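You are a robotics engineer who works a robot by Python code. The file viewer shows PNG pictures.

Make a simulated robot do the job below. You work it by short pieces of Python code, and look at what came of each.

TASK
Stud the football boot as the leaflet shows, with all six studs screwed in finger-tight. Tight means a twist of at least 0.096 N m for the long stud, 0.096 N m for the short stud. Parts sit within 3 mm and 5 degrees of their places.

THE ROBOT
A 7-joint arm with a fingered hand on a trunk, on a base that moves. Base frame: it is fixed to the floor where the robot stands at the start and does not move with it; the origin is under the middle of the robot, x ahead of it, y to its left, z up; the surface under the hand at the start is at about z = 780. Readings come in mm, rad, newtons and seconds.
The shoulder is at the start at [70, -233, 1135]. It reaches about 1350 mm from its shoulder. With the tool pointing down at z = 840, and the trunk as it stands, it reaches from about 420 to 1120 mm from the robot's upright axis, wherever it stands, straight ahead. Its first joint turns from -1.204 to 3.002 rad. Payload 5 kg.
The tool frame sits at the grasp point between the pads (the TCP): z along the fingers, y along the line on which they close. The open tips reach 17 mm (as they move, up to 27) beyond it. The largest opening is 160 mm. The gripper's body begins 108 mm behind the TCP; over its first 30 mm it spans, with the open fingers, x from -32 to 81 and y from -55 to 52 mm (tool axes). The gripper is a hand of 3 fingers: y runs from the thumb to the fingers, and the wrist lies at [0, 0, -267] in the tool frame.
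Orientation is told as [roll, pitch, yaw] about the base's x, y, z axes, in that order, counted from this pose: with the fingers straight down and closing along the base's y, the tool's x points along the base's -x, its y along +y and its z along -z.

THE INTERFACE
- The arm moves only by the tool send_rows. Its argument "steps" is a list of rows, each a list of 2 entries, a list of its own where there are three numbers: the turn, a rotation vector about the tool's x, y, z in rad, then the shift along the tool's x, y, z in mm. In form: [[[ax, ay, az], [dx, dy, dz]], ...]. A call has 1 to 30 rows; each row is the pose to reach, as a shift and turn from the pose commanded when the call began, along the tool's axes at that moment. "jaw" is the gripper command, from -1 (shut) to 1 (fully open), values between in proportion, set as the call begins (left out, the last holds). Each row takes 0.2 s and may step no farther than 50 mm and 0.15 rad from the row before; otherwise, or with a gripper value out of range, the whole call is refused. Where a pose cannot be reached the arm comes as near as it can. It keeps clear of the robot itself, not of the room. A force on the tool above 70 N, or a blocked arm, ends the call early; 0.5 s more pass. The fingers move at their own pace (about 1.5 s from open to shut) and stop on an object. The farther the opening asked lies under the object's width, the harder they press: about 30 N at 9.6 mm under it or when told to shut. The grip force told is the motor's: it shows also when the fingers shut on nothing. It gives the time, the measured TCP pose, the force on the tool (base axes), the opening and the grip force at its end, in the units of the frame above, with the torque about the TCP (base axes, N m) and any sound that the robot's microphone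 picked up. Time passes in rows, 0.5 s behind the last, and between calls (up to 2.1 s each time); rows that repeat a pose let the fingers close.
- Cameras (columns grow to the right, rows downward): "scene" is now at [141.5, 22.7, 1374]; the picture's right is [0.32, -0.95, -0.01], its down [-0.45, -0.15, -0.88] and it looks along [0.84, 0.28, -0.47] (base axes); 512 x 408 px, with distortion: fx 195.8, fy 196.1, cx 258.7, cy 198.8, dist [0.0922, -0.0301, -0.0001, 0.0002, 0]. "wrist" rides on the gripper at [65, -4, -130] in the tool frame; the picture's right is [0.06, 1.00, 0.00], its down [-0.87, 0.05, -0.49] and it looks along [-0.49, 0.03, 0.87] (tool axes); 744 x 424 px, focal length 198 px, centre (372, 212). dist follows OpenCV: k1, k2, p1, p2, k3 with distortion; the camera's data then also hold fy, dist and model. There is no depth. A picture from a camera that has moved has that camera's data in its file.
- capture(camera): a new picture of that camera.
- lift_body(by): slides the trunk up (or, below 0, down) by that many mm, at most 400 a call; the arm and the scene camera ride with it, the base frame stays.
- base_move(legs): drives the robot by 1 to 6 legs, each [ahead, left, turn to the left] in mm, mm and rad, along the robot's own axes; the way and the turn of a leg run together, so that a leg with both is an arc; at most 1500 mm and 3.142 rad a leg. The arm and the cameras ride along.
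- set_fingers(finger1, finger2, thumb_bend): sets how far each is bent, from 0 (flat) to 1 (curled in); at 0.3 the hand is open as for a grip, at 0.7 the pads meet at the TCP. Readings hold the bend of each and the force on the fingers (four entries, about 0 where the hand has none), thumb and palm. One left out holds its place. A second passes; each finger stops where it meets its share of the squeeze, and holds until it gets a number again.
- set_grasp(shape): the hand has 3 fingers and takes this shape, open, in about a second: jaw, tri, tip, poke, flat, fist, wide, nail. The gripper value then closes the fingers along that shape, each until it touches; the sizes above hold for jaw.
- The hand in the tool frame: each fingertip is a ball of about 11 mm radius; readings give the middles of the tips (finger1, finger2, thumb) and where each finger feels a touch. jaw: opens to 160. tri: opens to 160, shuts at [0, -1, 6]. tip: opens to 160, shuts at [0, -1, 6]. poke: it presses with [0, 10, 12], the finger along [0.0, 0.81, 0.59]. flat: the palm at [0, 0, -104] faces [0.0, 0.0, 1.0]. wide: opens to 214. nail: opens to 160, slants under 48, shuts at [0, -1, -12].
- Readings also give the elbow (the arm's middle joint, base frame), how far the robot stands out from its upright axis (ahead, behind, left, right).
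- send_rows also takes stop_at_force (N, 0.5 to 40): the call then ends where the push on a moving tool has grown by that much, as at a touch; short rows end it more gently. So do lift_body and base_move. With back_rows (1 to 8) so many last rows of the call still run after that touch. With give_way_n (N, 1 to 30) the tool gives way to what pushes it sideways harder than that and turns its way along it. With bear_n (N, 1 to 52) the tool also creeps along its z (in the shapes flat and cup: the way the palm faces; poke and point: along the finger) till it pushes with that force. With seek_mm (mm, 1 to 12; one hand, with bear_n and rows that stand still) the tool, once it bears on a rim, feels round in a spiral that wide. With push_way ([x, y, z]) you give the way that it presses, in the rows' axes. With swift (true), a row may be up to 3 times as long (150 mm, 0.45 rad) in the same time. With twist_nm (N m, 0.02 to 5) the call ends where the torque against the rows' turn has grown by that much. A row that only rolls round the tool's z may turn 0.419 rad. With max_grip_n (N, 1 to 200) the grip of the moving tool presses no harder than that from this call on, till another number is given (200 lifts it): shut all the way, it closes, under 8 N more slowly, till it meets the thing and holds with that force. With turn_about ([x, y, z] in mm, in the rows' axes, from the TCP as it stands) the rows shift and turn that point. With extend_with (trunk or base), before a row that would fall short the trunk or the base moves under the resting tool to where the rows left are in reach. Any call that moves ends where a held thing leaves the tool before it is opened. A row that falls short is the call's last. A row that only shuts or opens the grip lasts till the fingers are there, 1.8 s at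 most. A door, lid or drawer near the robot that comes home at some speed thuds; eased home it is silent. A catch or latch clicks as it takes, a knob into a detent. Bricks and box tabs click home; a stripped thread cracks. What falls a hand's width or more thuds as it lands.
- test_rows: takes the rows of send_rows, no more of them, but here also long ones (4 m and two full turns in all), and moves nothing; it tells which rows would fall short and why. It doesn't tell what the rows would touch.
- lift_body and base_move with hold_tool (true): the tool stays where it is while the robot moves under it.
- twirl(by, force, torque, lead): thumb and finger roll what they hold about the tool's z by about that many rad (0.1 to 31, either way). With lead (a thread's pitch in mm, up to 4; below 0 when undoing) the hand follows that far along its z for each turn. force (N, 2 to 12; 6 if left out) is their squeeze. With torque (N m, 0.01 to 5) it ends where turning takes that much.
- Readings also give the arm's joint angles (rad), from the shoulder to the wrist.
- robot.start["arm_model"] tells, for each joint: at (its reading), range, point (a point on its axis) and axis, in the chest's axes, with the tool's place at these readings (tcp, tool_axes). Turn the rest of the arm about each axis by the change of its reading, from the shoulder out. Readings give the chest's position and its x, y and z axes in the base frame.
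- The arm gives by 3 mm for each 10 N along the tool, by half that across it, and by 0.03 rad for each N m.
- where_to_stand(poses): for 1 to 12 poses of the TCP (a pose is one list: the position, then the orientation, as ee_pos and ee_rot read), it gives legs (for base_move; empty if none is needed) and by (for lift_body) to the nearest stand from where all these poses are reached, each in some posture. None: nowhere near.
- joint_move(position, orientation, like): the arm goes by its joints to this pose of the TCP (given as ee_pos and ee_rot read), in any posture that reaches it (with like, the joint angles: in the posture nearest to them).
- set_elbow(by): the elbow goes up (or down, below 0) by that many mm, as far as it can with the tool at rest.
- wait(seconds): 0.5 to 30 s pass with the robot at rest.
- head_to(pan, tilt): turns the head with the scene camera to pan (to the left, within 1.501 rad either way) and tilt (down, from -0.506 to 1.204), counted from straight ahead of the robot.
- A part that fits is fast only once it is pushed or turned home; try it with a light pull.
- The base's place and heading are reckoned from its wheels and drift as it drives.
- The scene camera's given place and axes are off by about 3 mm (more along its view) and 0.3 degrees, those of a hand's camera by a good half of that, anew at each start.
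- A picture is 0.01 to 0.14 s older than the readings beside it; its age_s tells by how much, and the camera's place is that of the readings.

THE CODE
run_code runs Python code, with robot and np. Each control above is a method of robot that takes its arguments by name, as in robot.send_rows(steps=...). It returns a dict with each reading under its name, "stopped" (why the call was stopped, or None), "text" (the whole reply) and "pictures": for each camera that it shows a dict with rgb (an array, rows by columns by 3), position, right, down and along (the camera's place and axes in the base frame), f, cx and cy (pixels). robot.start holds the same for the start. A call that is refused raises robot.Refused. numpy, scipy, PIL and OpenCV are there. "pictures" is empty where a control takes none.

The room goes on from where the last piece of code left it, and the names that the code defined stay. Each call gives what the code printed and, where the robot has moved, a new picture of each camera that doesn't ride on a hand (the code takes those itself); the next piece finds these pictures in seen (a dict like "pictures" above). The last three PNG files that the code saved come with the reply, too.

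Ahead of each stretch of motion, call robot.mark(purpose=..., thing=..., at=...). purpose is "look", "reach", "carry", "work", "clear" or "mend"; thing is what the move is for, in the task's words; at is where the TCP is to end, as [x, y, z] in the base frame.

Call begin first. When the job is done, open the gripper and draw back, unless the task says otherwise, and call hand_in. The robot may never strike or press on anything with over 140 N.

Request:
begin()

```text
The code runs in /workdir/runs/start0.
t: 0.0
ee_pos: [742.9, -527.1, 1173.2]
ee_rot: [0.001, 0.001, 0.0]
wrist_force: [0.3, -0.4, 0.6]
ft_torque: [0.03, 0.02, 0.0]
opening: 160.0
finger_force: 0.1
shape: jaw
bend: [0.3, 0.3, 0.3]
finger forces: [0.0, 0.0, 0.0, 0.0, 0.0, 0.0]
fingertips: [[14.8, 89.6, 7.6], [-14.9, 90.4, 6.7], [0.1, -91.2, 4.4]]
joint angles: [-0.401, 2.56, 0.302, 1.536, -1.255, 0.887, 0.485]
elbow: [287.3, -530.5, 1559.7]
trunk travel left (down, up): [-525.0, 415.0]
robot x, y, heading: [-2.0, -0.6, -0.003]
stands out: [802.0, 280.0, 280.0, 633.0]
chest position: [4.8, -4.7, 1134.0]
chest axes: [[1.0, 0.0, -0.0036], [0.0, 1.0, 0.0046], [0.0036, -0.0046, 1.0]]
head pan, tilt: [0.325, 0.487]
at 0 s; pictures: scene
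```

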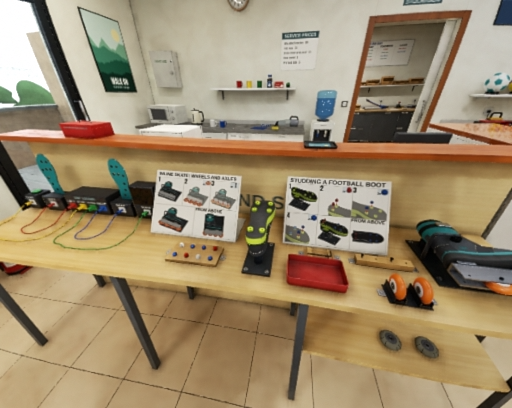

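```python
import numpy as np, cv2
from PIL import Image
print(robot.start.keys())
print(robot.start['arm_model'])
s=robot.capture(camera='scene'); w=robot.capture(camera='wrist')
print(s['text']); print(w['text'])
ps=s['pictures']['scene']; pw=w['pictures']['wrist']
print({k:v for k,v in ps.items() if k!='rgb'})
print({k:v for k,v in pw.items() if k!='rgb'})
def save(img,name,scale=1,box=None):
    im=Image.fromarray(np.asarray(img).astype(np.uint8))
    if box: im=im.crop(box)
    if scale!=1: im=im.resize((int(im.width*scale),int(im.height*scale)),Image.LANCZOS)
    im.save(name)
save(ps['rgb'],'s0.png',5,(220,160,440,310))
save(pw['rgb'],'w0.png',2)
```

```text
dict_keys(['stopped', 'text', 't', 'ee_pos', 'ee_rot', 'wrist_force', 'ft_torque', 'opening', 'finger_force', 'shape', 'bend', 'finger forces', 'fingertips', 'joint angles', 'elbow', 'trunk travel left (down, up)', 'robot x, y, heading', 'stands out', 'chest position', 'chest axes', 'head pan, tilt', 'pictures', 'arm_model'])
{'at': [-0.4009, 2.56127, 0.30212, 1.53519, -1.25524, 0.88593, 0.48468], 'range': [[-1.15192, 2.96706], [-0.40143, 2.56563], [-2.56563, 2.56563], [0.03491, 2.51327], [-1.46608, 1.46608], [-2.00713, 2.00713], [-3.00197, 3.00197]], 'point': [[65.9, -140.0, 1.4], [65.9, -227.9, 1.8], [120.4, -319.7, 132.2], [283.1, -524.5, 428.1], [698.9, -448.5, 375.9], [733.2, -513.6, 317.1], [733.5, -514.1, 262.1]], 'axis': [[0.0, -1.0, 0.0046], [-0.9221, 0.0018, 0.3869], [0.3235, -0.5447, 0.7737], [-0.0719, 0.8011, 0.5941], [0.2897, -0.5532, 0.781], [0.885, 0.4656, 0.0015], [0.0062, -0.0085, -0.9999]], 'slides': [False, False, False, False, False, False, False], 'tcp': [734.9, -515.9, 50.4], 'tool_axes': [[-1.0, 0.0003, -0.0062], [0.0003, 1.0, -0.0085], [0.0062, -0.0085, -0.9999]]}
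taken
taken
{'position': array([ 141.5,   22.7, 1374. ]), 'right': array([ 0.3191, -0.9477, -0.0056]), 'down': array([-0.4467, -0.1452, -0.8828]), 'along': array([ 0.8359,  0.2842, -0.4696]), 'f': 195.8, 'cx': 258.7, 'cy': 198.8, 'fy': 196.1, 'dist': array([ 0.0922, -0.0301, -0.0001,  0.0002,  0.    ]), 'model': 'radial', 'age_s': 0.036}
{'position': array([ 677.9, -531.7, 1303.3]), 'right': array([-6.250e-02,  9.981e-01,  7.000e-04]), 'down': array([0.8694, 0.0541, 0.4911]), 'along': array([ 0.4901,  0.0313, -0.8711]), 'f': 198.5, 'cx': 372.0, 'cy': 212.0, 'age_s': 0.015}
at 0 s; pictures: s0.png, w0.png
```

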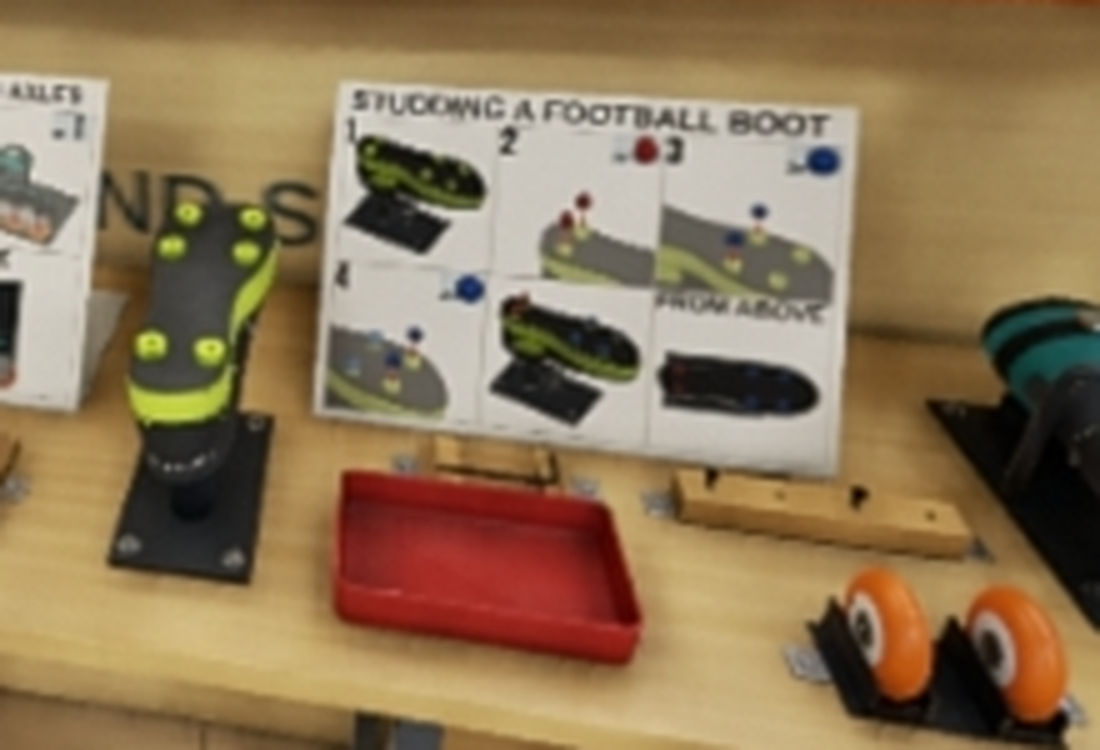

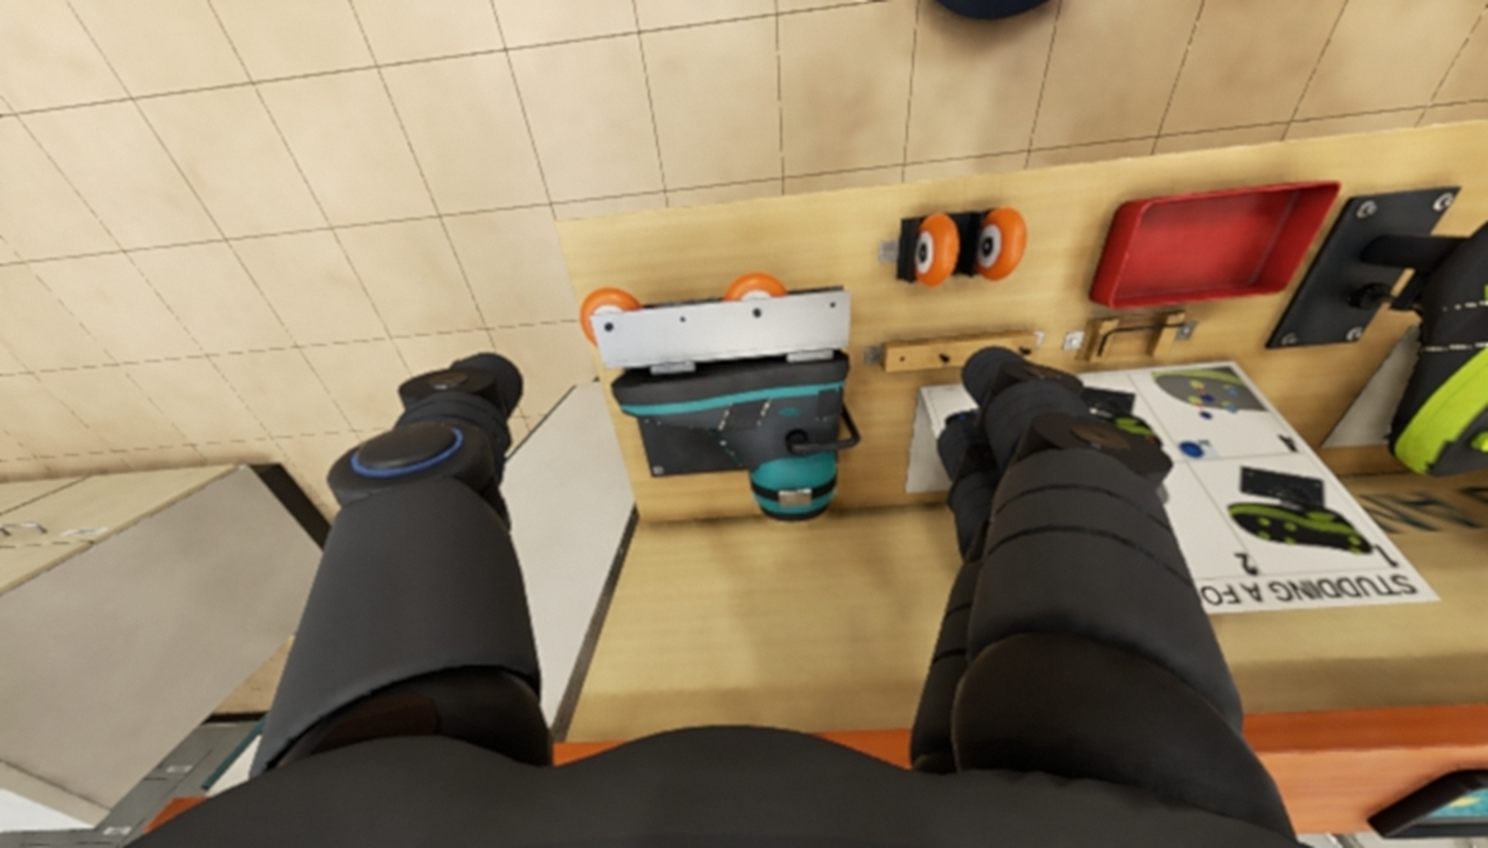

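```python
save(ps['rgb'],'s1.png',7,(140,160,310,300))
def ray(p,u,v):
    if 'dist' in p and p.get('dist') is not None:
        K=np.array([[p['f'],0,p['cx']],[0,p.get('fy',p['f']),p['cy']],[0,0,1]])
        xy=cv2.undistortPoints(np.array([[[u,v]]],float),K,np.array(p['dist'],float))[0,0]
    else:
        xy=np.array([(u-p['cx'])/p['f'],(v-p['cy'])/p['f']])
    d=xy[0]*np.array(p['right'])+xy[1]*np.array(p['down'])+np.array(p['along'])
    return np.array(p['position'],float),d/np.linalg.norm(d)
def onz(p,u,v,z):
    o,d=ray(p,u,v); return o+d*(z-o[2])/d[2]
def proj(p,X):
    X=np.atleast_2d(np.array(X,float))-p['position']
    c=np.stack([X@p['right'],X@p['down'],X@p['along']],1)
    if 'dist' in p and p.get('dist') is not None:
        K=np.array([[p['f'],0,p['cx']],[0,p.get('fy',p['f']),p['cy']],[0,0,1]])
        return cv2.projectPoints(c,np.zeros(3),np.zeros(3),K,np.array(p['dist'],float))[0][:,0]
    return np.stack([c[:,0]/c[:,2]*p['f']+p['cx'],c[:,1]/c[:,2]*p['f']+p['cy']],1)
def tri(obs):
    A=np.zeros((3,3));b=np.zeros(3)
    rs=[ray(p,u,v) for p,u,v in obs]
    for o,d in rs:
        M=np.eye(3)-np.outer(d,d);A+=M;b+=M@o
    X=np.linalg.solve(A,b)
    return X,[float(np.linalg.norm(np.cross(X-o,d))) for o,d in rs]
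np.set_printoptions(precision=2,suppress=True,linewidth=150)
for n,(u,v) in dict(rackFL=(166,260),rackFR=(216,265),rackBR=(224,247),bootFL=(242,273),bootFR=(270,276),trayFL=(287,284),trayFR=(346,292),edge=(300,303),edge2=(130,277)).items():
    print(n,onz(ps,u,v,780))
print(tri([(ps,220+128/5,160+546/5),(pw,1443/2,203/2)]))
print(tri([(ps,220+234/5,160+558/5),(pw,1367/2,209/2)]))
print(tri([(ps,220+339/5,160+82/5),(pw,1437/2,599/2)]))
```

```text
rackFL [587.54 569.82 780.  ]
rackFR [623.33 365.32 780.  ]
rackBR [724.18 383.53 780.  ]
bootFL [618.89 253.02 780.  ]
bootFR [638.8  149.74 780.  ]
trayFL [625.48  84.1  780.  ]
trayFR [ 660.74 -107.12  780.  ]
edge [570.36  31.75 780.  ]
edge2 [483.63 633.52 780.  ]
(array([630.  , 243.28, 796.13]), [3.4523107105554387, 3.4523107105554556])
(array([641.61, 163.72, 797.45]), [2.161770801018073, 2.161770801018116])
(array([ 973.88,  165.96, 1047.09]), [2.6131906829052904, 2.6131906829056066])
at 0 s; pictures: s1.png
```

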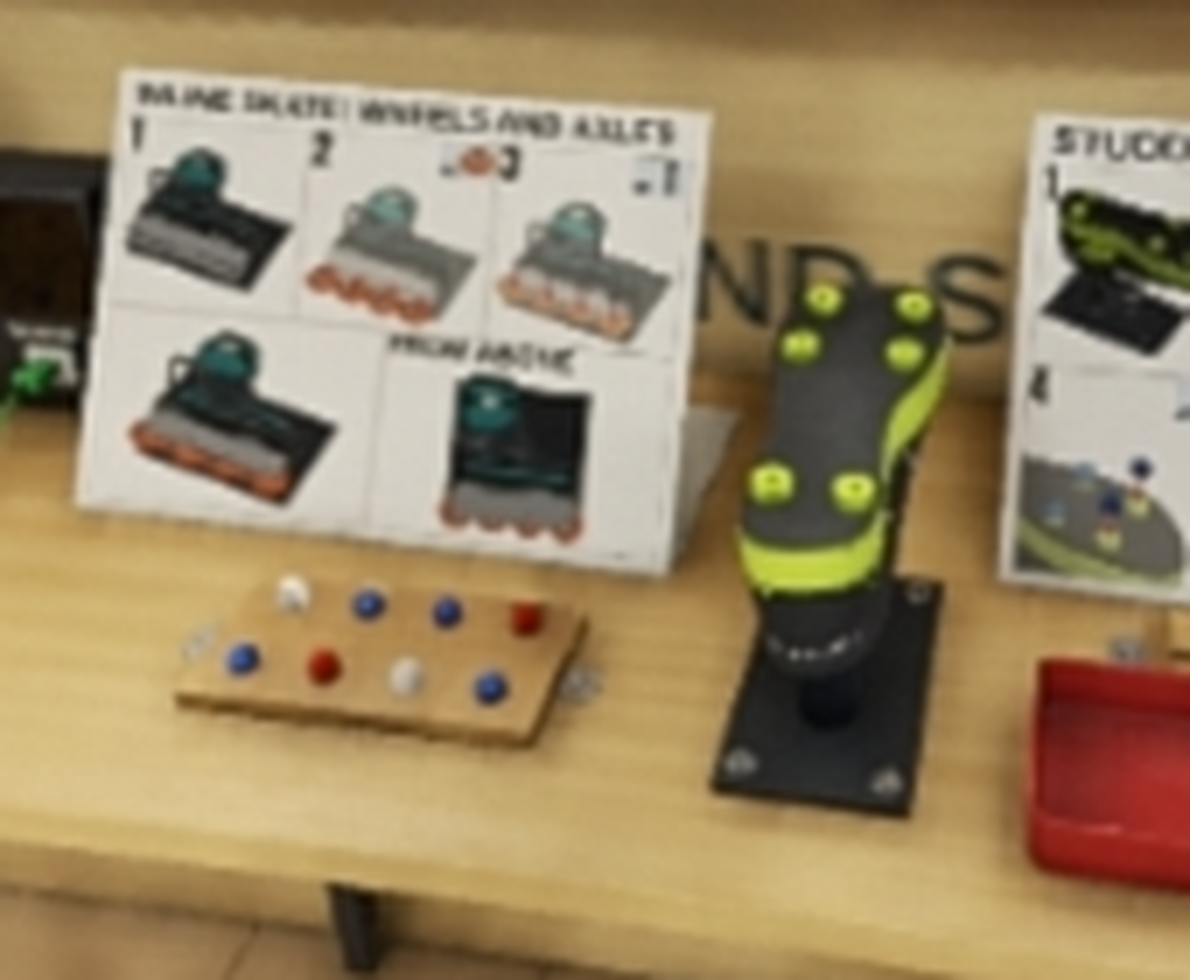

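```python
print('socket?',tri([(ps,140+912/7,160+305/7),(pw,1482/2,442/2)]),tri([(ps,140+904/7,160+352/7),(pw,1482/2,442/2)]))
# phone on the counter
print('phone',tri([(ps,336,146),(pw,1372/2,822/2)]))
for z in (1100,1130,1160):
    print(z,onz(pw,560/2,745/2,z),onz(pw,1480/2,706/2,z),onz(ps,330,155,z),onz(ps,200,148,z))
print('bench edge',onz(pw,556/2,219/2,780),onz(pw,1480/2,121/2,780))
for n,(u,v) in dict(hl=(772,483),hr=(853,489),ml=(800,345),mr=(904,352),tl=(823,298),tr=(912,305)).items():
    print(n,[onz(ps,140+u/7,160+v/7,z) for z in (960,990)])
for n,(u,v) in dict(w1=(293,592),b1=(368,604),b2=(446,610),r1=(525,617),b3=(243,658),r2=(323,666),w2=(404,676),b4=(490,686)).items():
    print(n,onz(ps,140+u/7,160+v/7,805))
poses=[[600,520,810,0,0,0.14],[680,390,810,0,0,0.14],[630,200,1000,0,0,0.14],[820,250,1000,0,0,0.14],[630,200,1080,0,0,0.14]]
print(robot.where_to_stand(poses=poses)['text'])
```

```text
socket? (array([839.31, 208.73, 969.49]), [1.6499769052517361, 1.6499769052517403]) (array([834.97, 213.95, 953.9 ]), [15.344723852527116, 15.344723852527451])
phone (array([1068.37,  -15.07, 1177.6 ]), [8.58665524874161, 8.586655248742426])
1100 [1201.66 -697.8  1100.  ] [1064.94  217.61 1100.  ] [1176.95   -0.66 1100.  ] [1109.23  703.23 1100.  ]
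1130 [1124.37 -673.29 1130.  ] [1007.82  107.03 1130.  ] [1063.58    1.9  1130.  ] [1003.27  628.72 1130.  ]
1160 [1047.08 -648.78 1160.  ] [ 950.71   -3.54 1160.  ] [ 950.21    4.46 1160.  ] [ 897.32  554.2  1160.  ]
bench edge [ 710.81 -749.99  780.  ] [556.26 242.09 780.  ]
hl [array([657.17, 229.72, 960.  ]), array([619.8 , 214.72, 990.  ])]
hr [array([665.09, 189.89, 960.  ]), array([627.15, 177.78, 990.  ])]
ml [array([786.4 , 261.32, 960.  ]), array([739.67, 244.03, 990.  ])]
mr [array([797.74, 201.44, 960.  ]), array([750.19, 188.49, 990.  ])]
tl [array([843.89, 266.8 , 960.  ]), array([792.99, 249.11, 990.  ])]
tr [array([852.48, 211.93, 960.  ]), array([800.96, 198.22, 990.  ])]
w1 [659.73 546.3  805.  ]
b1 [663.99 496.6  805.  ]
b2 [673.32 449.05 805.  ]
r1 [682.13 400.88 805.  ]
b3 [604.86 537.   805.  ]
r2 [612.78 489.68 805.  ]
w2 [619.59 441.43 805.  ]
b4 [627.29 391.22 805.  ]
legs: [[0.0, 75.0, 0.0]]
by: 0.0
at 0 s; pictures: scene
```

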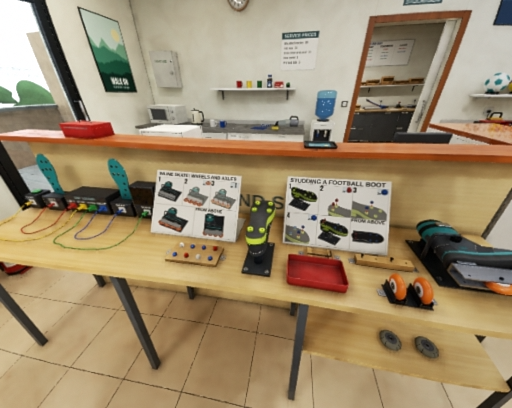

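```python
from scipy.spatial.transform import Rotation as Rot
from scipy.optimize import least_squares
for uv in [(0,407),(128,407),(256,407),(0,300),(50,345),(155,366)]:
    print(uv,onz(ps,*uv,0))
am=robot.start['arm_model']
R0=np.diag([-1.,1,-1])
def Rrpy(rpy): return Rot.from_euler('xyz',rpy).as_matrix()@R0
def fk(q):
    R=np.eye(3);t=np.zeros(3);pts=[]
    for i in range(7):
        a=np.array(am['axis'][i]);a=a/np.linalg.norm(a);p=np.array(am['point'][i])
        pts.append(R@p+t)
        Ri=Rot.from_rotvec(a*(q[i]-am['at'][i])).as_matrix()
        t=t+R@(p-Ri@p);R=R@Ri
    return R@np.array(am['tcp'])+t,R@np.array(am['tool_axes']).T,pts
rng=np.array(am['range'])
def ik(p,R,q0,w=0.05):
    def f(q):
        a,b,_=fk(q)
        return np.r_[(a-p)/10,Rot.from_matrix(b@R.T).as_rotvec()*30,w*(q-q0)]
    r=least_squares(f,np.clip(q0,rng[:,0]+1e-3,rng[:,1]-1e-3),bounds=(rng[:,0],rng[:,1]))
    return r.x,np.linalg.norm(r.fun[:6])
q0=np.array(robot.start['joint angles'])
for (bx,by,bh) in [(-2,404,0.155),(-20,520,0.155)]:
    print('base',bx,by)
    Rb=Rot.from_euler('z',bh).as_matrix()
    for P in [(648,205,985),(832,235,985),(682,401,810),(605,537,810),(627,391,810),(605,537,1050)]:
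        for dy in (-0.8,0.8):
            p=Rb.T@(np.array(P)-[bx,by,1134]); q,e=ik(p,Rrpy([0,0,dy]),q0)
            print(P,dy,q,round(e,2),'elbow',fk(q)[2][3]+[0,0,1134])
```

```text
(0, 407) [ 104.55 1375.3     0.  ]
(128, 407) [339.12 771.6    0.  ]
(256, 407) [532.73 176.63   0.  ]
(0, 300) [ 489.67 2164.8     0.  ]
(50, 345) [ 404.55 1457.92    0.  ]
(155, 366) [510.26 771.03   0.  ]
base -2 404
(648, 205, 985) -0.8 [-0.53  2.43  0.61  2.17 -1.03  0.52  2.03] 0.0 elbow [ 311.83 -576.3  1503.24]
(648, 205, 985) 0.8 [-0.48  2.49  0.52  2.17 -0.94  0.54  0.44] 0.0 elbow [ 303.53 -553.73 1528.54]
(832, 235, 985) -0.8 [-0.8   2.57  0.73  1.69 -1.14  0.59  1.77] 0.0 elbow [ 430.65 -511.28 1457.56]
(832, 235, 985) 0.8 [-0.8   2.57  0.73  1.69 -1.14  0.59  0.17] 0.0 elbow [ 430.59 -511.29 1457.63]
(682, 401, 810) -0.8 [-1.15  2.57  1.08  2.04 -1.15  0.2   2.22] 1.56 elbow [ 519.29 -505.13 1321.44]
(682, 401, 810) 0.8 [-1.15  2.57  1.08  2.04 -1.15  0.2   0.62] 1.55 elbow [ 519.29 -505.13 1321.44]
(605, 537, 810) -0.8 [-1.15  2.57  1.14  2.19 -0.98  0.15  2.4 ] 9.73 elbow [ 518.93 -504.19 1323.7 ]
(605, 537, 810) 0.8 [-1.15  2.57  1.14  2.19 -0.98  0.15  0.8 ] 9.73 elbow [ 518.93 -504.19 1323.7 ]
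(627, 391, 810) -0.8 [-1.15  2.57  1.1   2.15 -1.17  0.17  2.33] 0.44 elbow [ 519.18 -504.8  1322.2 ]
(627, 391, 810) 0.8 [-1.15  2.57  1.1   2.15 -1.17  0.17  0.73] 0.43 elbow [ 519.18 -504.8  1322.2 ]
(605, 537, 1050) -0.8 [-1.08  2.57  1.55  2.09 -1.36  0.45  2.41] 7.72 elbow [ 499.03 -501.15 1369.49]
(605, 537, 1050) 0.8 [-1.08  2.57  1.55  2.09 -1.36  0.45  0.81] 7.71 elbow [ 499.04 -501.15 1369.48]
base -20 520
(648, 205, 985) -0.8 [-0.43  2.3   0.44  2.1  -1.12  0.51  1.77] 0.0 elbow [ 255.95 -633.43 1476.84]
(648, 205, 985) 0.8 [-0.38  2.37  0.34  2.11 -1.01  0.53  0.19] 0.0 elbow [ 250.98 -606.97 1508.54]
(832, 235, 985) -0.8 [-0.73  2.49  0.57  1.64 -1.12  0.61  1.59] 0.0 elbow [ 394.23 -552.32 1458.02]
(832, 235, 985) 0.8 [-0.67  2.57  0.42  1.66 -0.96  0.67  0.06] 0.0 elbow [ 389.23 -519.31 1492.76]
(682, 401, 810) -0.8 [-0.91  2.56  0.68  2.06 -0.9   0.27  2.12] 0.0 elbow [ 464.21 -514.44 1411.71]
(682, 401, 810) 0.8 [-0.91  2.57  0.67  2.06 -0.89  0.27  0.52] 0.0 elbow [ 463.99 -512.88 1413.62]
(605, 537, 810) -0.8 [-1.15  2.57  1.11  2.16 -1.14  0.17  2.34] 2.29 elbow [ 519.11 -504.62 1322.63]
(605, 537, 810) 0.8 [-1.15  2.57  1.11  2.16 -1.14  0.17  0.74] 2.28 elbow [ 519.11 -504.62 1322.63]
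(627, 391, 810) -0.8 [-0.86  2.54  0.65  2.19 -0.88  0.22  2.19] 0.0 elbow [ 445.2  -526.67 1425.19]
(627, 391, 810) 0.8 [-0.84  2.57  0.6   2.19 -0.83  0.23  0.6 ] 0.0 elbow [ 444.05 -514.47 1438.72]
(605, 537, 1050) -0.8 [-0.98  2.57  1.42  2.06 -1.47  0.52  2.28] 0.77 elbow [ 475.45 -501.34 1408.52]
(605, 537, 1050) 0.8 [-0.98  2.57  1.42  2.06 -1.47  0.52  0.68] 0.76 elbow [ 475.4  -501.34 1408.59]
at 0 s; pictures: none, as the robot has not moved
```

```python
def ikm(p,R,q0):
    mid=rng.mean(1);half=(rng[:,1]-rng[:,0])/2
    def f(q):
        a,b,_=fk(q)
        m=np.minimum(q-rng[:,0],rng[:,1]-q)
        return np.r_[(a-p)/3,Rot.from_matrix(b@R.T).as_rotvec()*100,np.exp(-m*4)]
    r=least_squares(f,np.clip(q0,rng[:,0]+1e-2,rng[:,1]-1e-2),bounds=(rng[:,0],rng[:,1]))
    return r.x,np.linalg.norm(r.fun[:6])
for (bx,by,bh,bz) in [(-40,650,0.155,1134),(0,480,0.45,1134),(0,480,0.45,1050),(0,560,0.3,1134)]:
    print('base',bx,by,bh,bz)
    Rb=Rot.from_euler('z',bh).as_matrix()
    for P in [(648,205,985),(832,235,985),(682,401,810),(605,537,810),(605,537,1050)]:
        for yaw in (0.9,):
            p=Rb.T@(np.array(P)-[bx,by,bz]); q,e=ikm(p,Rrpy([0,0,yaw-bh]),q0)
            print(P,yaw,q,round(e,2),'margin',np.minimum(q-rng[:,0],rng[:,1]-q).min().round(2),'elbow',Rb@fk(q)[2][3]+[bx,by,bz])
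```

```text
base -40 650 0.155 1134
(648, 205, 985) 0.9 [-0.3   2.26  0.18  1.97 -1.11  0.53 -0.05] 0.0 margin 0.3 elbow [ 264.89   35.36 1475.37]
(832, 235, 985) 0.9 [-0.72  2.39  0.48  1.5  -1.19  0.62 -0.2 ] 0.01 margin 0.17 elbow [ 416.41  118.6  1435.71]
(682, 401, 810) 0.9 [-0.88  2.34  0.63  2.02 -1.01  0.26  0.32] 0.01 margin 0.23 elbow [ 447.34  103.75 1375.27]
(605, 537, 810) 0.9 [-0.99  2.47  0.85  2.18 -1.05  0.19  0.64] 0.02 margin 0.1 elbow [ 499.52  172.2  1370.08]
(605, 537, 1050) 0.9 [-0.65  2.46  0.95  2.11 -1.24  0.6   0.56] 0.02 margin 0.1 elbow [ 399.61  156.21 1487.96]
base 0 480 0.45 1134
(648, 205, 985) 0.9 [ 0.08  2.23 -0.09  2.28 -1.11  0.5   0.31] 0.01 margin 0.23 elbow [ 358.02  -92.31 1482.83]
(832, 235, 985) 0.9 [-0.35  2.27  0.18  1.85 -1.12  0.55  0.15] 0.0 margin 0.29 elbow [ 487.39   -7.51 1470.45]
(682, 401, 810) 0.9 [-0.76  2.25  0.54  2.23 -1.02  0.18  0.68] 0.0 margin 0.28 elbow [ 590.35   39.71 1382.36]
(605, 537, 810) 0.9 [-0.96  2.44  0.84  2.29 -1.04  0.15  1.01] 0.02 margin 0.12 elbow [ 648.29  163.4  1375.25]
(605, 537, 1050) 0.9 [-0.59  2.43  0.95  2.22 -1.21  0.61  0.94] 0.01 margin 0.14 elbow [ 546.03  108.87 1494.71]
base 0 480 0.45 1050
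(648, 205, 985) 0.9 [ 0.15  2.31 -0.04  2.22 -1.18  0.66  0.26] 0.01 margin 0.25 elbow [ 319.47  -78.33 1432.85]
(832, 235, 985) 0.9 [-0.28  2.35  0.17  1.79 -1.18  0.68  0.09] 0.01 margin 0.22 elbow [ 458.8     9.83 1426.59]
(682, 401, 810) 0.9 [-0.6   2.25  0.55  2.23 -1.09  0.33  0.67] 0.0 margin 0.28 elbow [ 553.48   25.11 1340.54]
(605, 537, 810) 0.9 [-0.85  2.41  0.92  2.3  -1.13  0.31  1.01] 0.01 margin 0.16 elbow [ 619.28  135.59 1328.12]
(605, 537, 1050) 0.9 [-0.46  2.47  0.93  2.14 -1.25  0.76  0.86] 0.02 margin 0.1 elbow [ 499.13  106.72 1454.45]
base 0 560 0.3 1134
(648, 205, 985) 0.9 [-0.06  2.24  0.01  2.18 -1.1   0.5   0.16] 0.0 margin 0.33 elbow [ 313.58  -41.67 1482.98]
(832, 235, 985) 0.9 [-0.5   2.31  0.32  1.75 -1.14  0.57  0.02] 0.01 margin 0.26 elbow [ 456.3    37.38 1460.43]
(682, 401, 810) 0.9 [-0.81  2.28  0.58  2.18 -1.02  0.2   0.54] 0.01 margin 0.28 elbow [ 535.2    57.09 1381.  ]
(605, 537, 810) 0.9 [-0.97  2.46  0.86  2.29 -1.05  0.16  0.88] 0.02 margin 0.11 elbow [ 598.96  160.01 1373.57]
(605, 537, 1050) 0.9 [-0.61  2.44  0.98  2.22 -1.22  0.61  0.81] 0.01 margin 0.13 elbow [ 491.64  119.79 1493.24]
at 0 s; pictures: none, as the robot has not moved
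```

```python
robot.mark(purpose="reach",thing="long stud in the rack (stand in front of boot and rack)",at=[815,272,1173])
r=robot.base_move(legs=[[25,380,0.2]])
print(r['text'])
pwL=robot.capture(camera='wrist')['pictures']['wrist']
psL=robot.capture(camera='scene')['pictures']['scene']
if r['stopped'] is None:
    r=robot.base_move(legs=[[40,257,0]])
    print(r['text'])
pwB=robot.capture(camera='wrist')['pictures']['wrist']
save(np.rot90(pwL['rgb'],2),'wL.png',2)
save(np.rot90(pwB['rgb'],2),'wB.png',2)
```

```text
t: 3.0
ee_pos: [821.5, 12.1, 1173.4]
ee_rot: [0.001, 0.001, 0.2]
wrist_force: [-0.5, -0.4, 0.0]
ft_torque: [0.01, 0.0, -0.03]
opening: 160.1
finger_force: 0.0
shape: jaw
bend: [0.3, 0.3, 0.3]
finger forces: [0.0, 0.0, 0.0, 0.0, 0.0, 0.0]
fingertips: [[15.1, 89.5, 6.3], [-14.9, 90.3, 5.4], [0.1, -91.2, 4.4]]
joint angles: [-0.401, 2.56, 0.302, 1.534, -1.255, 0.887, 0.483]
elbow: [376.8, -83.1, 1560.2]
trunk travel left (down, up): [-525.0, 415.0]
robot x, y, heading: [-12.6, 380.6, 0.199]
stands out: [802.0, 280.0, 280.0, 633.0]
chest position: [-6.6, 375.0, 1134.2]
chest axes: [[0.9798, 0.1999, -0.0036], [-0.1998, 0.9798, 0.0048], [0.0045, -0.0039, 1.0]]
head pan, tilt: [0.325, 0.487]
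t: 5.3
ee_pos: [807.5, 281.6, 1175.6]
ee_rot: [-0.001, 0.001, 0.2]
wrist_force: [-0.3, -0.3, 0.9]
ft_torque: [0.01, 0.03, 0.01]
opening: 160.1
finger_force: 0.1
shape: jaw
bend: [0.3, 0.3, 0.3]
finger forces: [0.0, 0.0, 0.0, 0.0, 0.0, 0.0]
fingertips: [[15.1, 89.5, 6.3], [-14.9, 90.3, 5.4], [0.1, -91.2, 4.4]]
joint angles: [-0.401, 2.562, 0.302, 1.534, -1.257, 0.887, 0.483]
elbow: [363.7, 187.2, 1557.6]
trunk travel left (down, up): [-525.0, 415.0]
robot x, y, heading: [-24.2, 648.1, 0.205]
stands out: [802.0, 280.0, 280.0, 632.0]
chest position: [-20.7, 645.1, 1133.9]
chest axes: [[0.9799, 0.1997, -0.0037], [-0.1996, 0.9799, 0.004], [0.0044, -0.0032, 1.0]]
head pan, tilt: [0.325, 0.487]
at 5 s; pictures: scene, wL.png, wB.png
```

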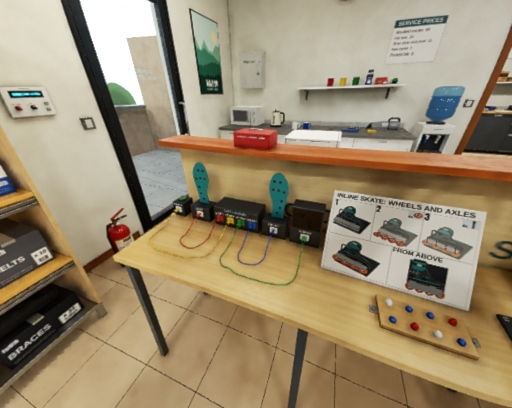

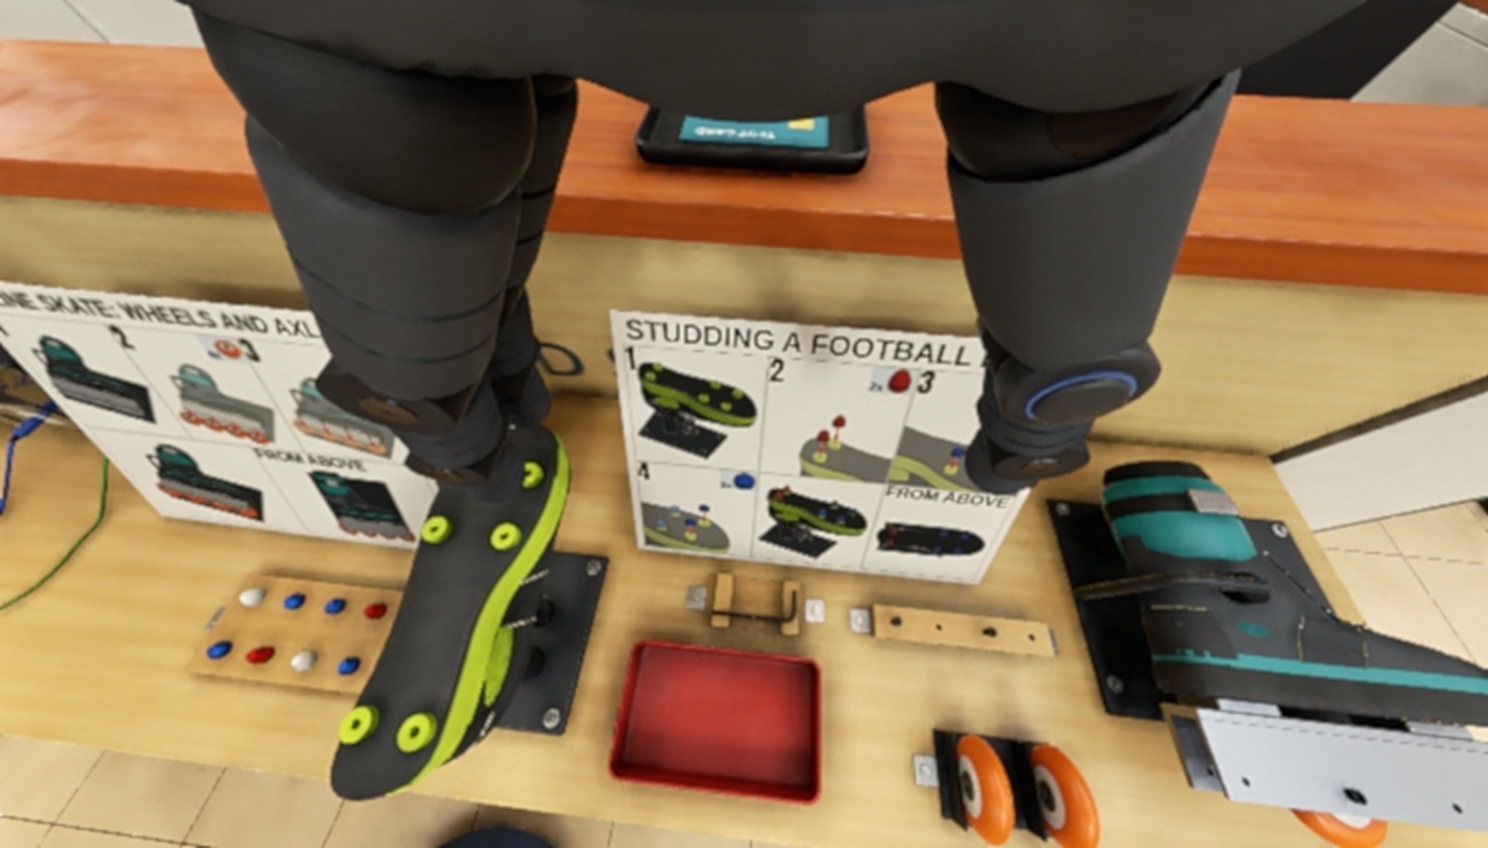

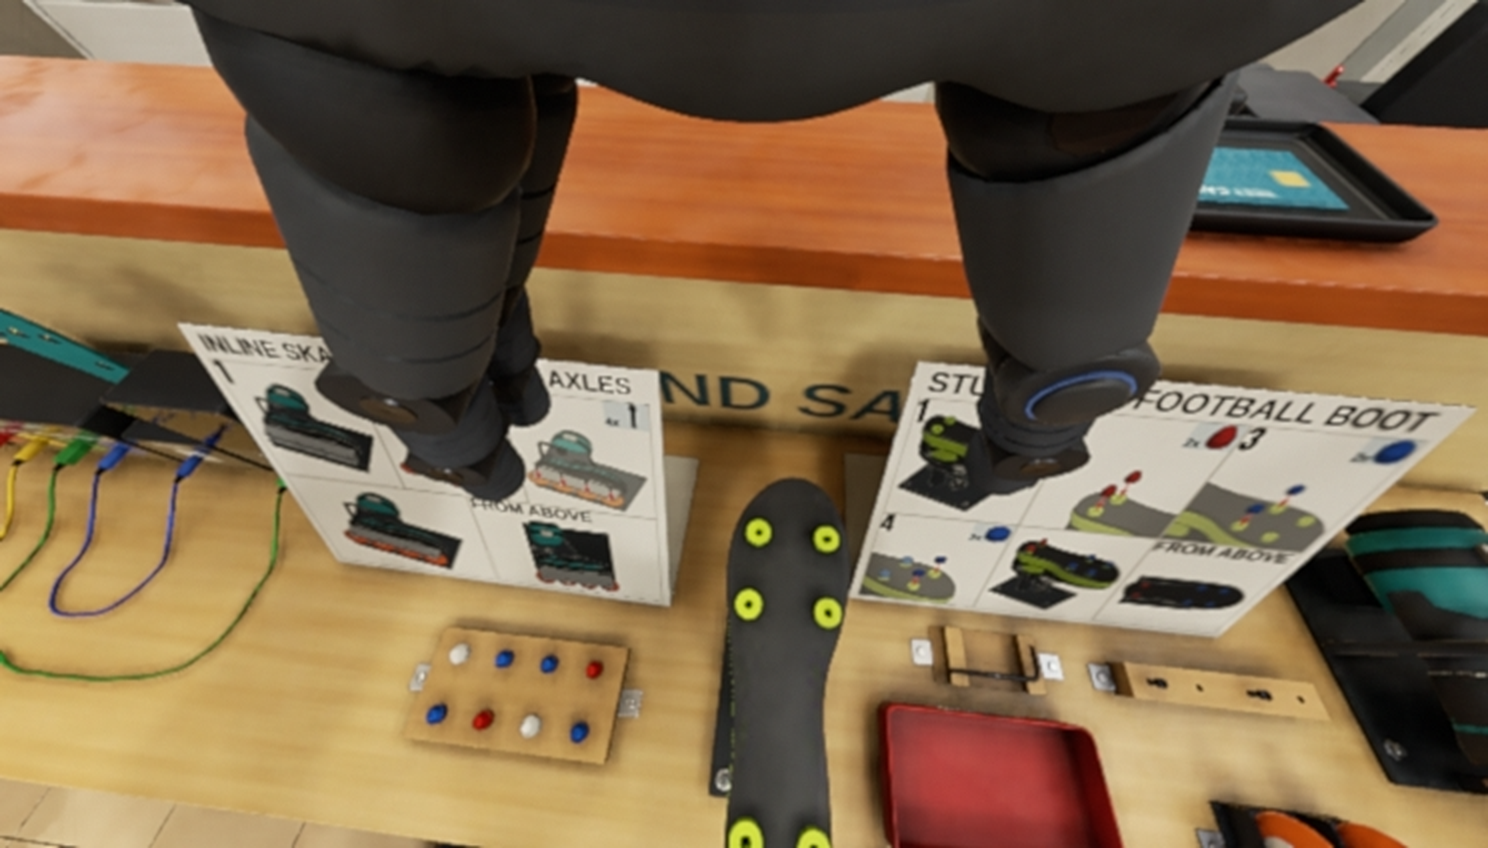

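```python
robot.mark(purpose="look",thing="football boot and stud rack",at=[807,282,1175])
r=robot.head_to(pan=-0.65,tilt=0.65)
psB=robot.capture(camera='scene')['pictures']['scene']
print({k:v for k,v in psB.items() if k!='rgb'})
save(np.rot90(pwL['rgb'],2),'wLz.png',6,(300,150,520,300))
save(np.rot90(pwB['rgb'],2),'wBz.png',4.5,(420,170,744,325))
save(psB['rgb'],'sB.png',4,(130,100,400,310))
```

```text
{'position': array([ 107.9,  614.6, 1359.3]), 'right': array([-0.43, -0.9 , -0.  ]), 'down': array([-0.55,  0.26, -0.79]), 'along': array([ 0.72, -0.34, -0.61]), 'f': 195.8, 'cx': 258.7, 'cy': 198.8, 'fy': 196.1, 'dist': array([ 0.09, -0.03, -0.  ,  0.  ,  0.  ]), 'model': 'radial', 'age_s': 0.038}
at 7 s; pictures: scene, wLz.png, wBz.png, sB.png
```

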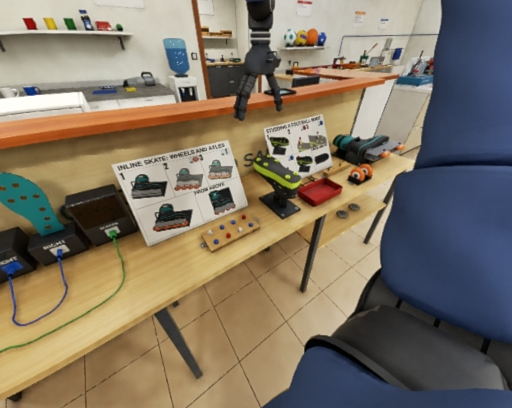

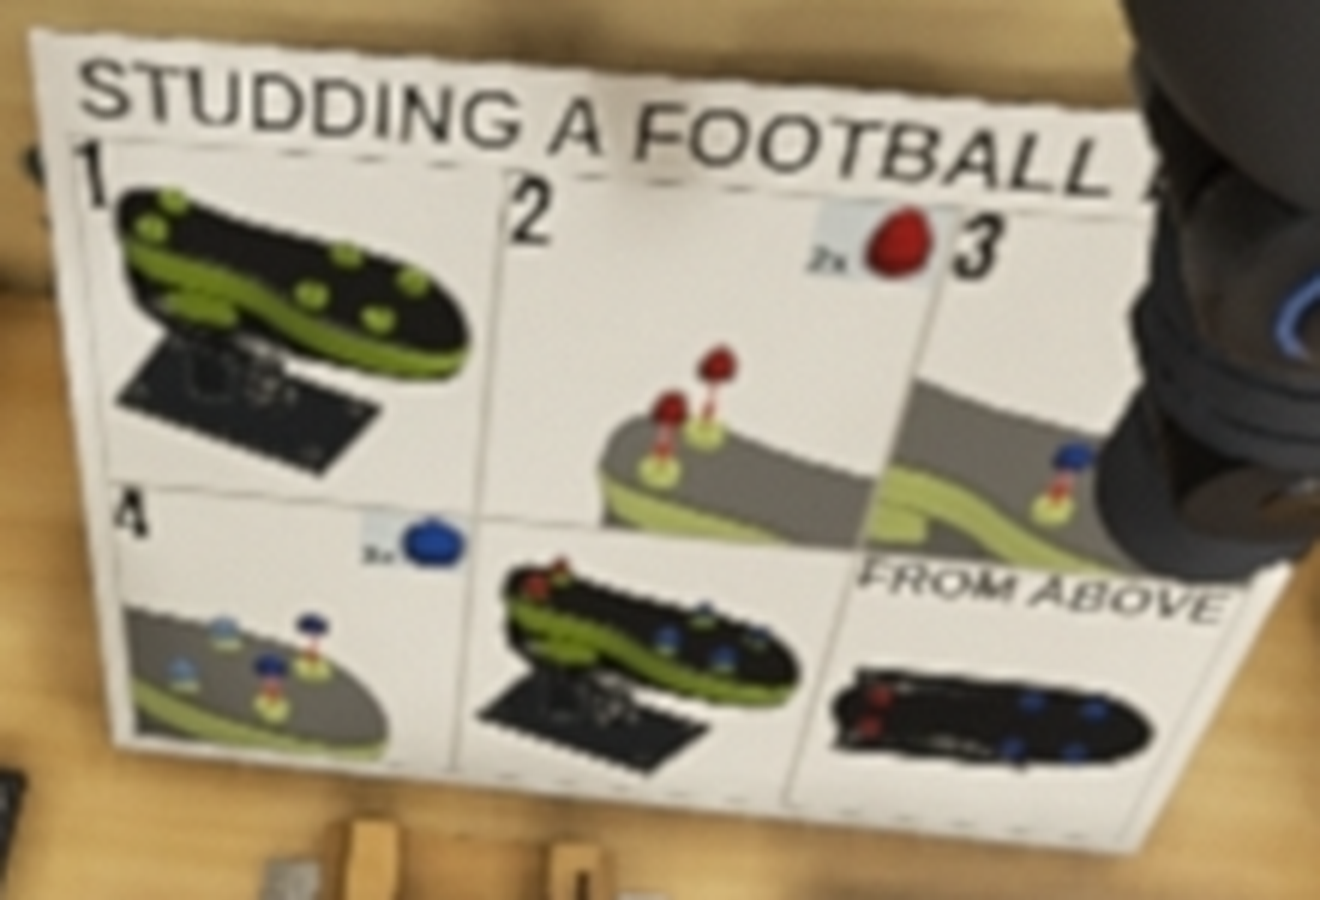

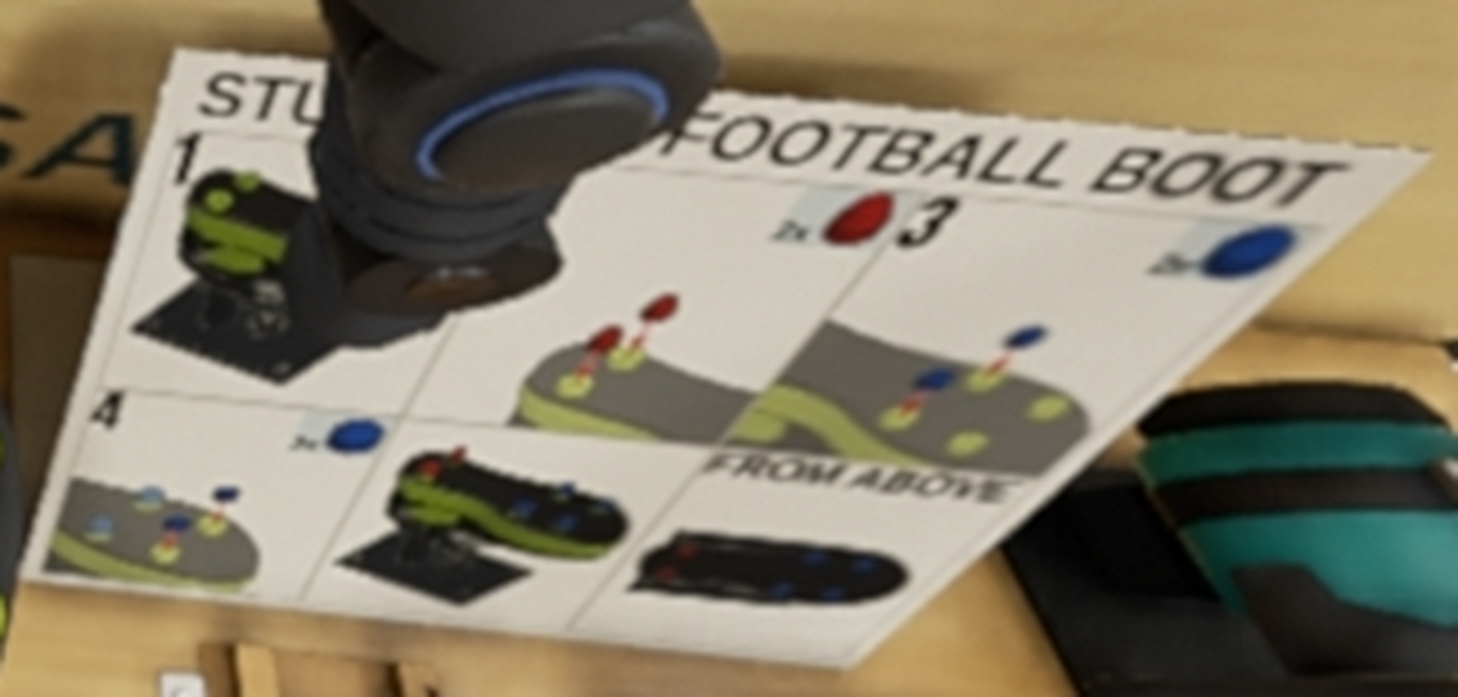

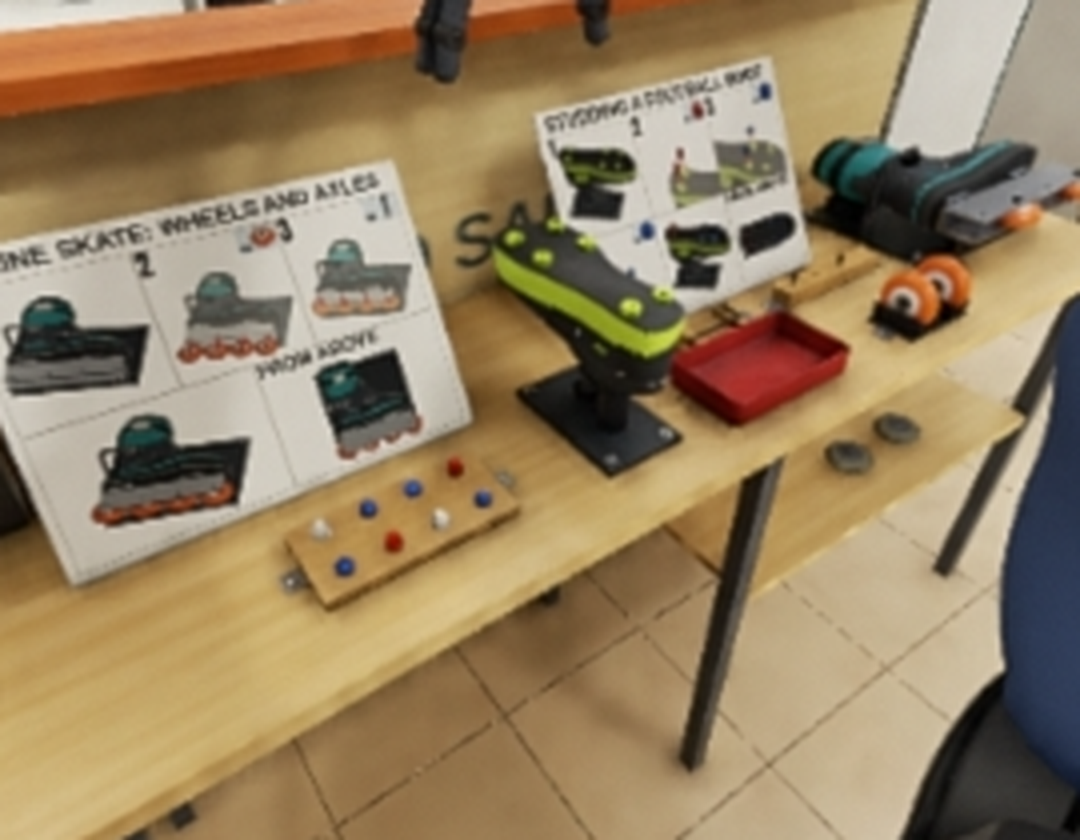

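```python
from scipy import ndimage as ndi
def score(rgb,kind):
    a=np.asarray(rgb).astype(float);R,G,B=a[...,0],a[...,1],a[...,2]
    if kind=='lime': return (G-B)
    if kind=='red': return (R-G)/(R+G+B+30)*300
    if kind=='blue': return (B-R)/(R+G+B+30)*300
    if kind=='white': return B
def blob(p,u,v,kind,rad=8,up=6,frac=0.5):
    s=score(p['rgb'],kind);H,W=s.shape
    u0,v0=max(int(u)-rad,0),max(int(v)-rad,0);u1,v1=min(int(u)+rad+1,W),min(int(v)+rad+1,H)
    c=cv2.resize(s[v0:v1,u0:u1],None,fx=up,fy=up,interpolation=cv2.INTER_CUBIC)
    lo=np.median(np.r_[c[0],c[-1],c[:,0],c[:,-1]]);hi=np.percentile(c[c>(lo+c.max())/2],60)
    m=ndi.binary_fill_holes(c>lo+frac*(hi-lo));l,n=ndi.label(m)
    cs=ndi.center_of_mass(m,l,range(1,n+1));ar=ndi.sum(m,l,range(1,n+1))
    cs=[((x+.5)/up-.5+u0,(y+.5)/up-.5+v0) for y,x in cs]
    i=np.argmin([np.hypot(a-u,b-v)+ (100 if A<up*up*2 else 0) for (a,b),A in zip(cs,ar)])
    return cs[i][0],cs[i][1],2*np.sqrt(ar[i]/np.pi)/up
def un(x,y): return 743.5-x/2,423.5-y/2
sockB=dict(ml=un(748,604),mr=un(827,612),tl=un(758,532),tr=un(826,539))
sockL=dict(hl=un(358,724),hr=un(416,733),ml=un(436,528),mr=un(505,537))
sockS={k:(130+u/4-.5,100+v/4-.5) for k,(u,v) in dict(hl=(631,307),hr=(664,293),ml=(542,257),mr=(587,242),tl=(514,238),tr=(555,225)).items()}
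sock0={k:(140+u/7-.5,160+v/7-.5) for k,(u,v) in dict(hl=(772,483),hr=(853,489),ml=(800,345),mr=(904,352),tl=(823,298),tr=(912,305)).items()}
for k in ['hl','hr','ml','mr','tl','tr']:
    ob={}
    if k in sockB: b=blob(pwB,*sockB[k],'lime',10);ob['B']=(pwB,b[0],b[1])
    if k in sockL: b=blob(pwL,*sockL[k],'lime',12);ob['L']=(pwL,b[0],b[1])
    ob['S']=(psB,*sockS[k]); ob['0']=(ps,*sock0[k])
    print(k,b,tri(list(ob.values())))
    if 'B' in ob: print('   BS',tri([ob['B'],ob['S']]))
    if 'B' in ob and 'L' in ob: print('   BL',tri([ob['B'],ob['L']]))
stB=dict(w1=(459,654),b1=(504,659),b2=(549,664),r1=(594,669),b3=(436,714),r2=(483,720),w2=(530,726),b4=(579,732))
stS=dict(w1=(320,528),b1=(368,508),b2=(413,488),r1=(455,466),b3=(345,566),r2=(394,541),w2=(441,518),b4=(483,498))
kinds=dict(w='white',b='blue',r='red')
stud={}
for k in stB:
    b=blob(pwB,*un(*stB[k]),kinds[k[0]],9); s=blob(psB,130+stS[k][0]/4-.5,100+stS[k][1]/4-.5,kinds[k[0]],5)
    X,e=tri([(pwB,b[0],b[1]),(psB,s[0],s[1])]);stud[k]=X
    print(k,X,np.round(e,1),'dia',b[2]*((X-pwB['position'])@pwB['along'])/198.5)
save(np.rot90(pwB['rgb'],2),'a.png',8,(195,300,330,390))
save(np.rot90(pwL['rgb'],2),'b.png',6,(80,210,300,410))
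```

```text
hl (np.float64(565.5459519161615), np.float64(61.19751532586732), np.float64(18.55355647915525)) (array([648.29, 232.21, 969.36]), [3.2411038649409702, 2.1392906381306007, 4.196167556636581])
hr (np.float64(535.4090022582632), np.float64(57.258160541983166), np.float64(18.562132633708543)) (array([654.77, 191.03, 970.26]), [1.9597138865297228, 1.4406998236211594, 2.653491793702363])
ml (np.float64(525.7884919849595), np.float64(158.7207764364404), np.float64(13.368370028153494)) (array([775.07, 264.6 , 969.48]), [3.34428353673059, 1.421891942578604, 0.9931100354375089, 5.1643774427313245])
   BS (array([773.38, 267.18, 971.23]), [0.5673984362359895, 0.5673984362356902])
   BL (array([774.32, 267.73, 967.68]), [0.36253283089422883, 0.3625328308945858])
mr (np.float64(490.7912237408251), np.float64(155.2107377879018), np.float64(13.649812698821627)) (array([784.89, 204.74, 969.54]), [3.21550972224709, 1.288022750218012, 0.5368440699634154, 4.5334624680041875])
   BS (array([783.1 , 207.32, 971.05]), [0.7886203195975583, 0.7886203195975316])
   BL (array([784.36, 207.44, 967.54]), [0.48796187564871085, 0.4879618756490358])
tl (np.float64(364.2111227336123), np.float64(157.33852859135285), np.float64(13.002227398746895)) (array([832.17, 270.15, 967.57]), [4.2960710254515595, 1.1515137915385327, 4.912884601666903])
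   BS (array([828.92, 273.33, 969.92]), [0.3508122109901628, 0.3508122109903549])
tr (np.float64(330.2342970049917), np.float64(153.92151968940655), np.float64(13.040253630677867)) (array([840.79, 214.64, 967.72]), [3.3199108195695315, 0.7854730053916563, 3.4999495980410296])
   BS (array([838.09, 217.42, 969.91]), [0.4816537599486023, 0.4816537599484648])
w1 [657.02 559.31 806.66] [0.9 0.9] dia 19.27543210445501
b1 [665.43 510.56 803.16] [1.2 1.2] dia 16.491071031080335
b2 [673.64 461.94 802.25] [0.8 0.8] dia 15.832998668380013
r1 [682.12 412.41 802.27] [0.7 0.7] dia 16.476283945282443
b3 [604.16 551.18 803.21] [1.1 1.1] dia 17.388751932764034
r2 [612.36 502.48 802.93] [0.8 0.8] dia 17.924142138733668
w2 [620.29 451.87 805.8 ] [1.7 1.7] dia 19.018494662551415
b4 [628.77 403.55 802.83] [0.8 0.8] dia 16.551578941109216
at 7 s; pictures: a.png, b.png
```

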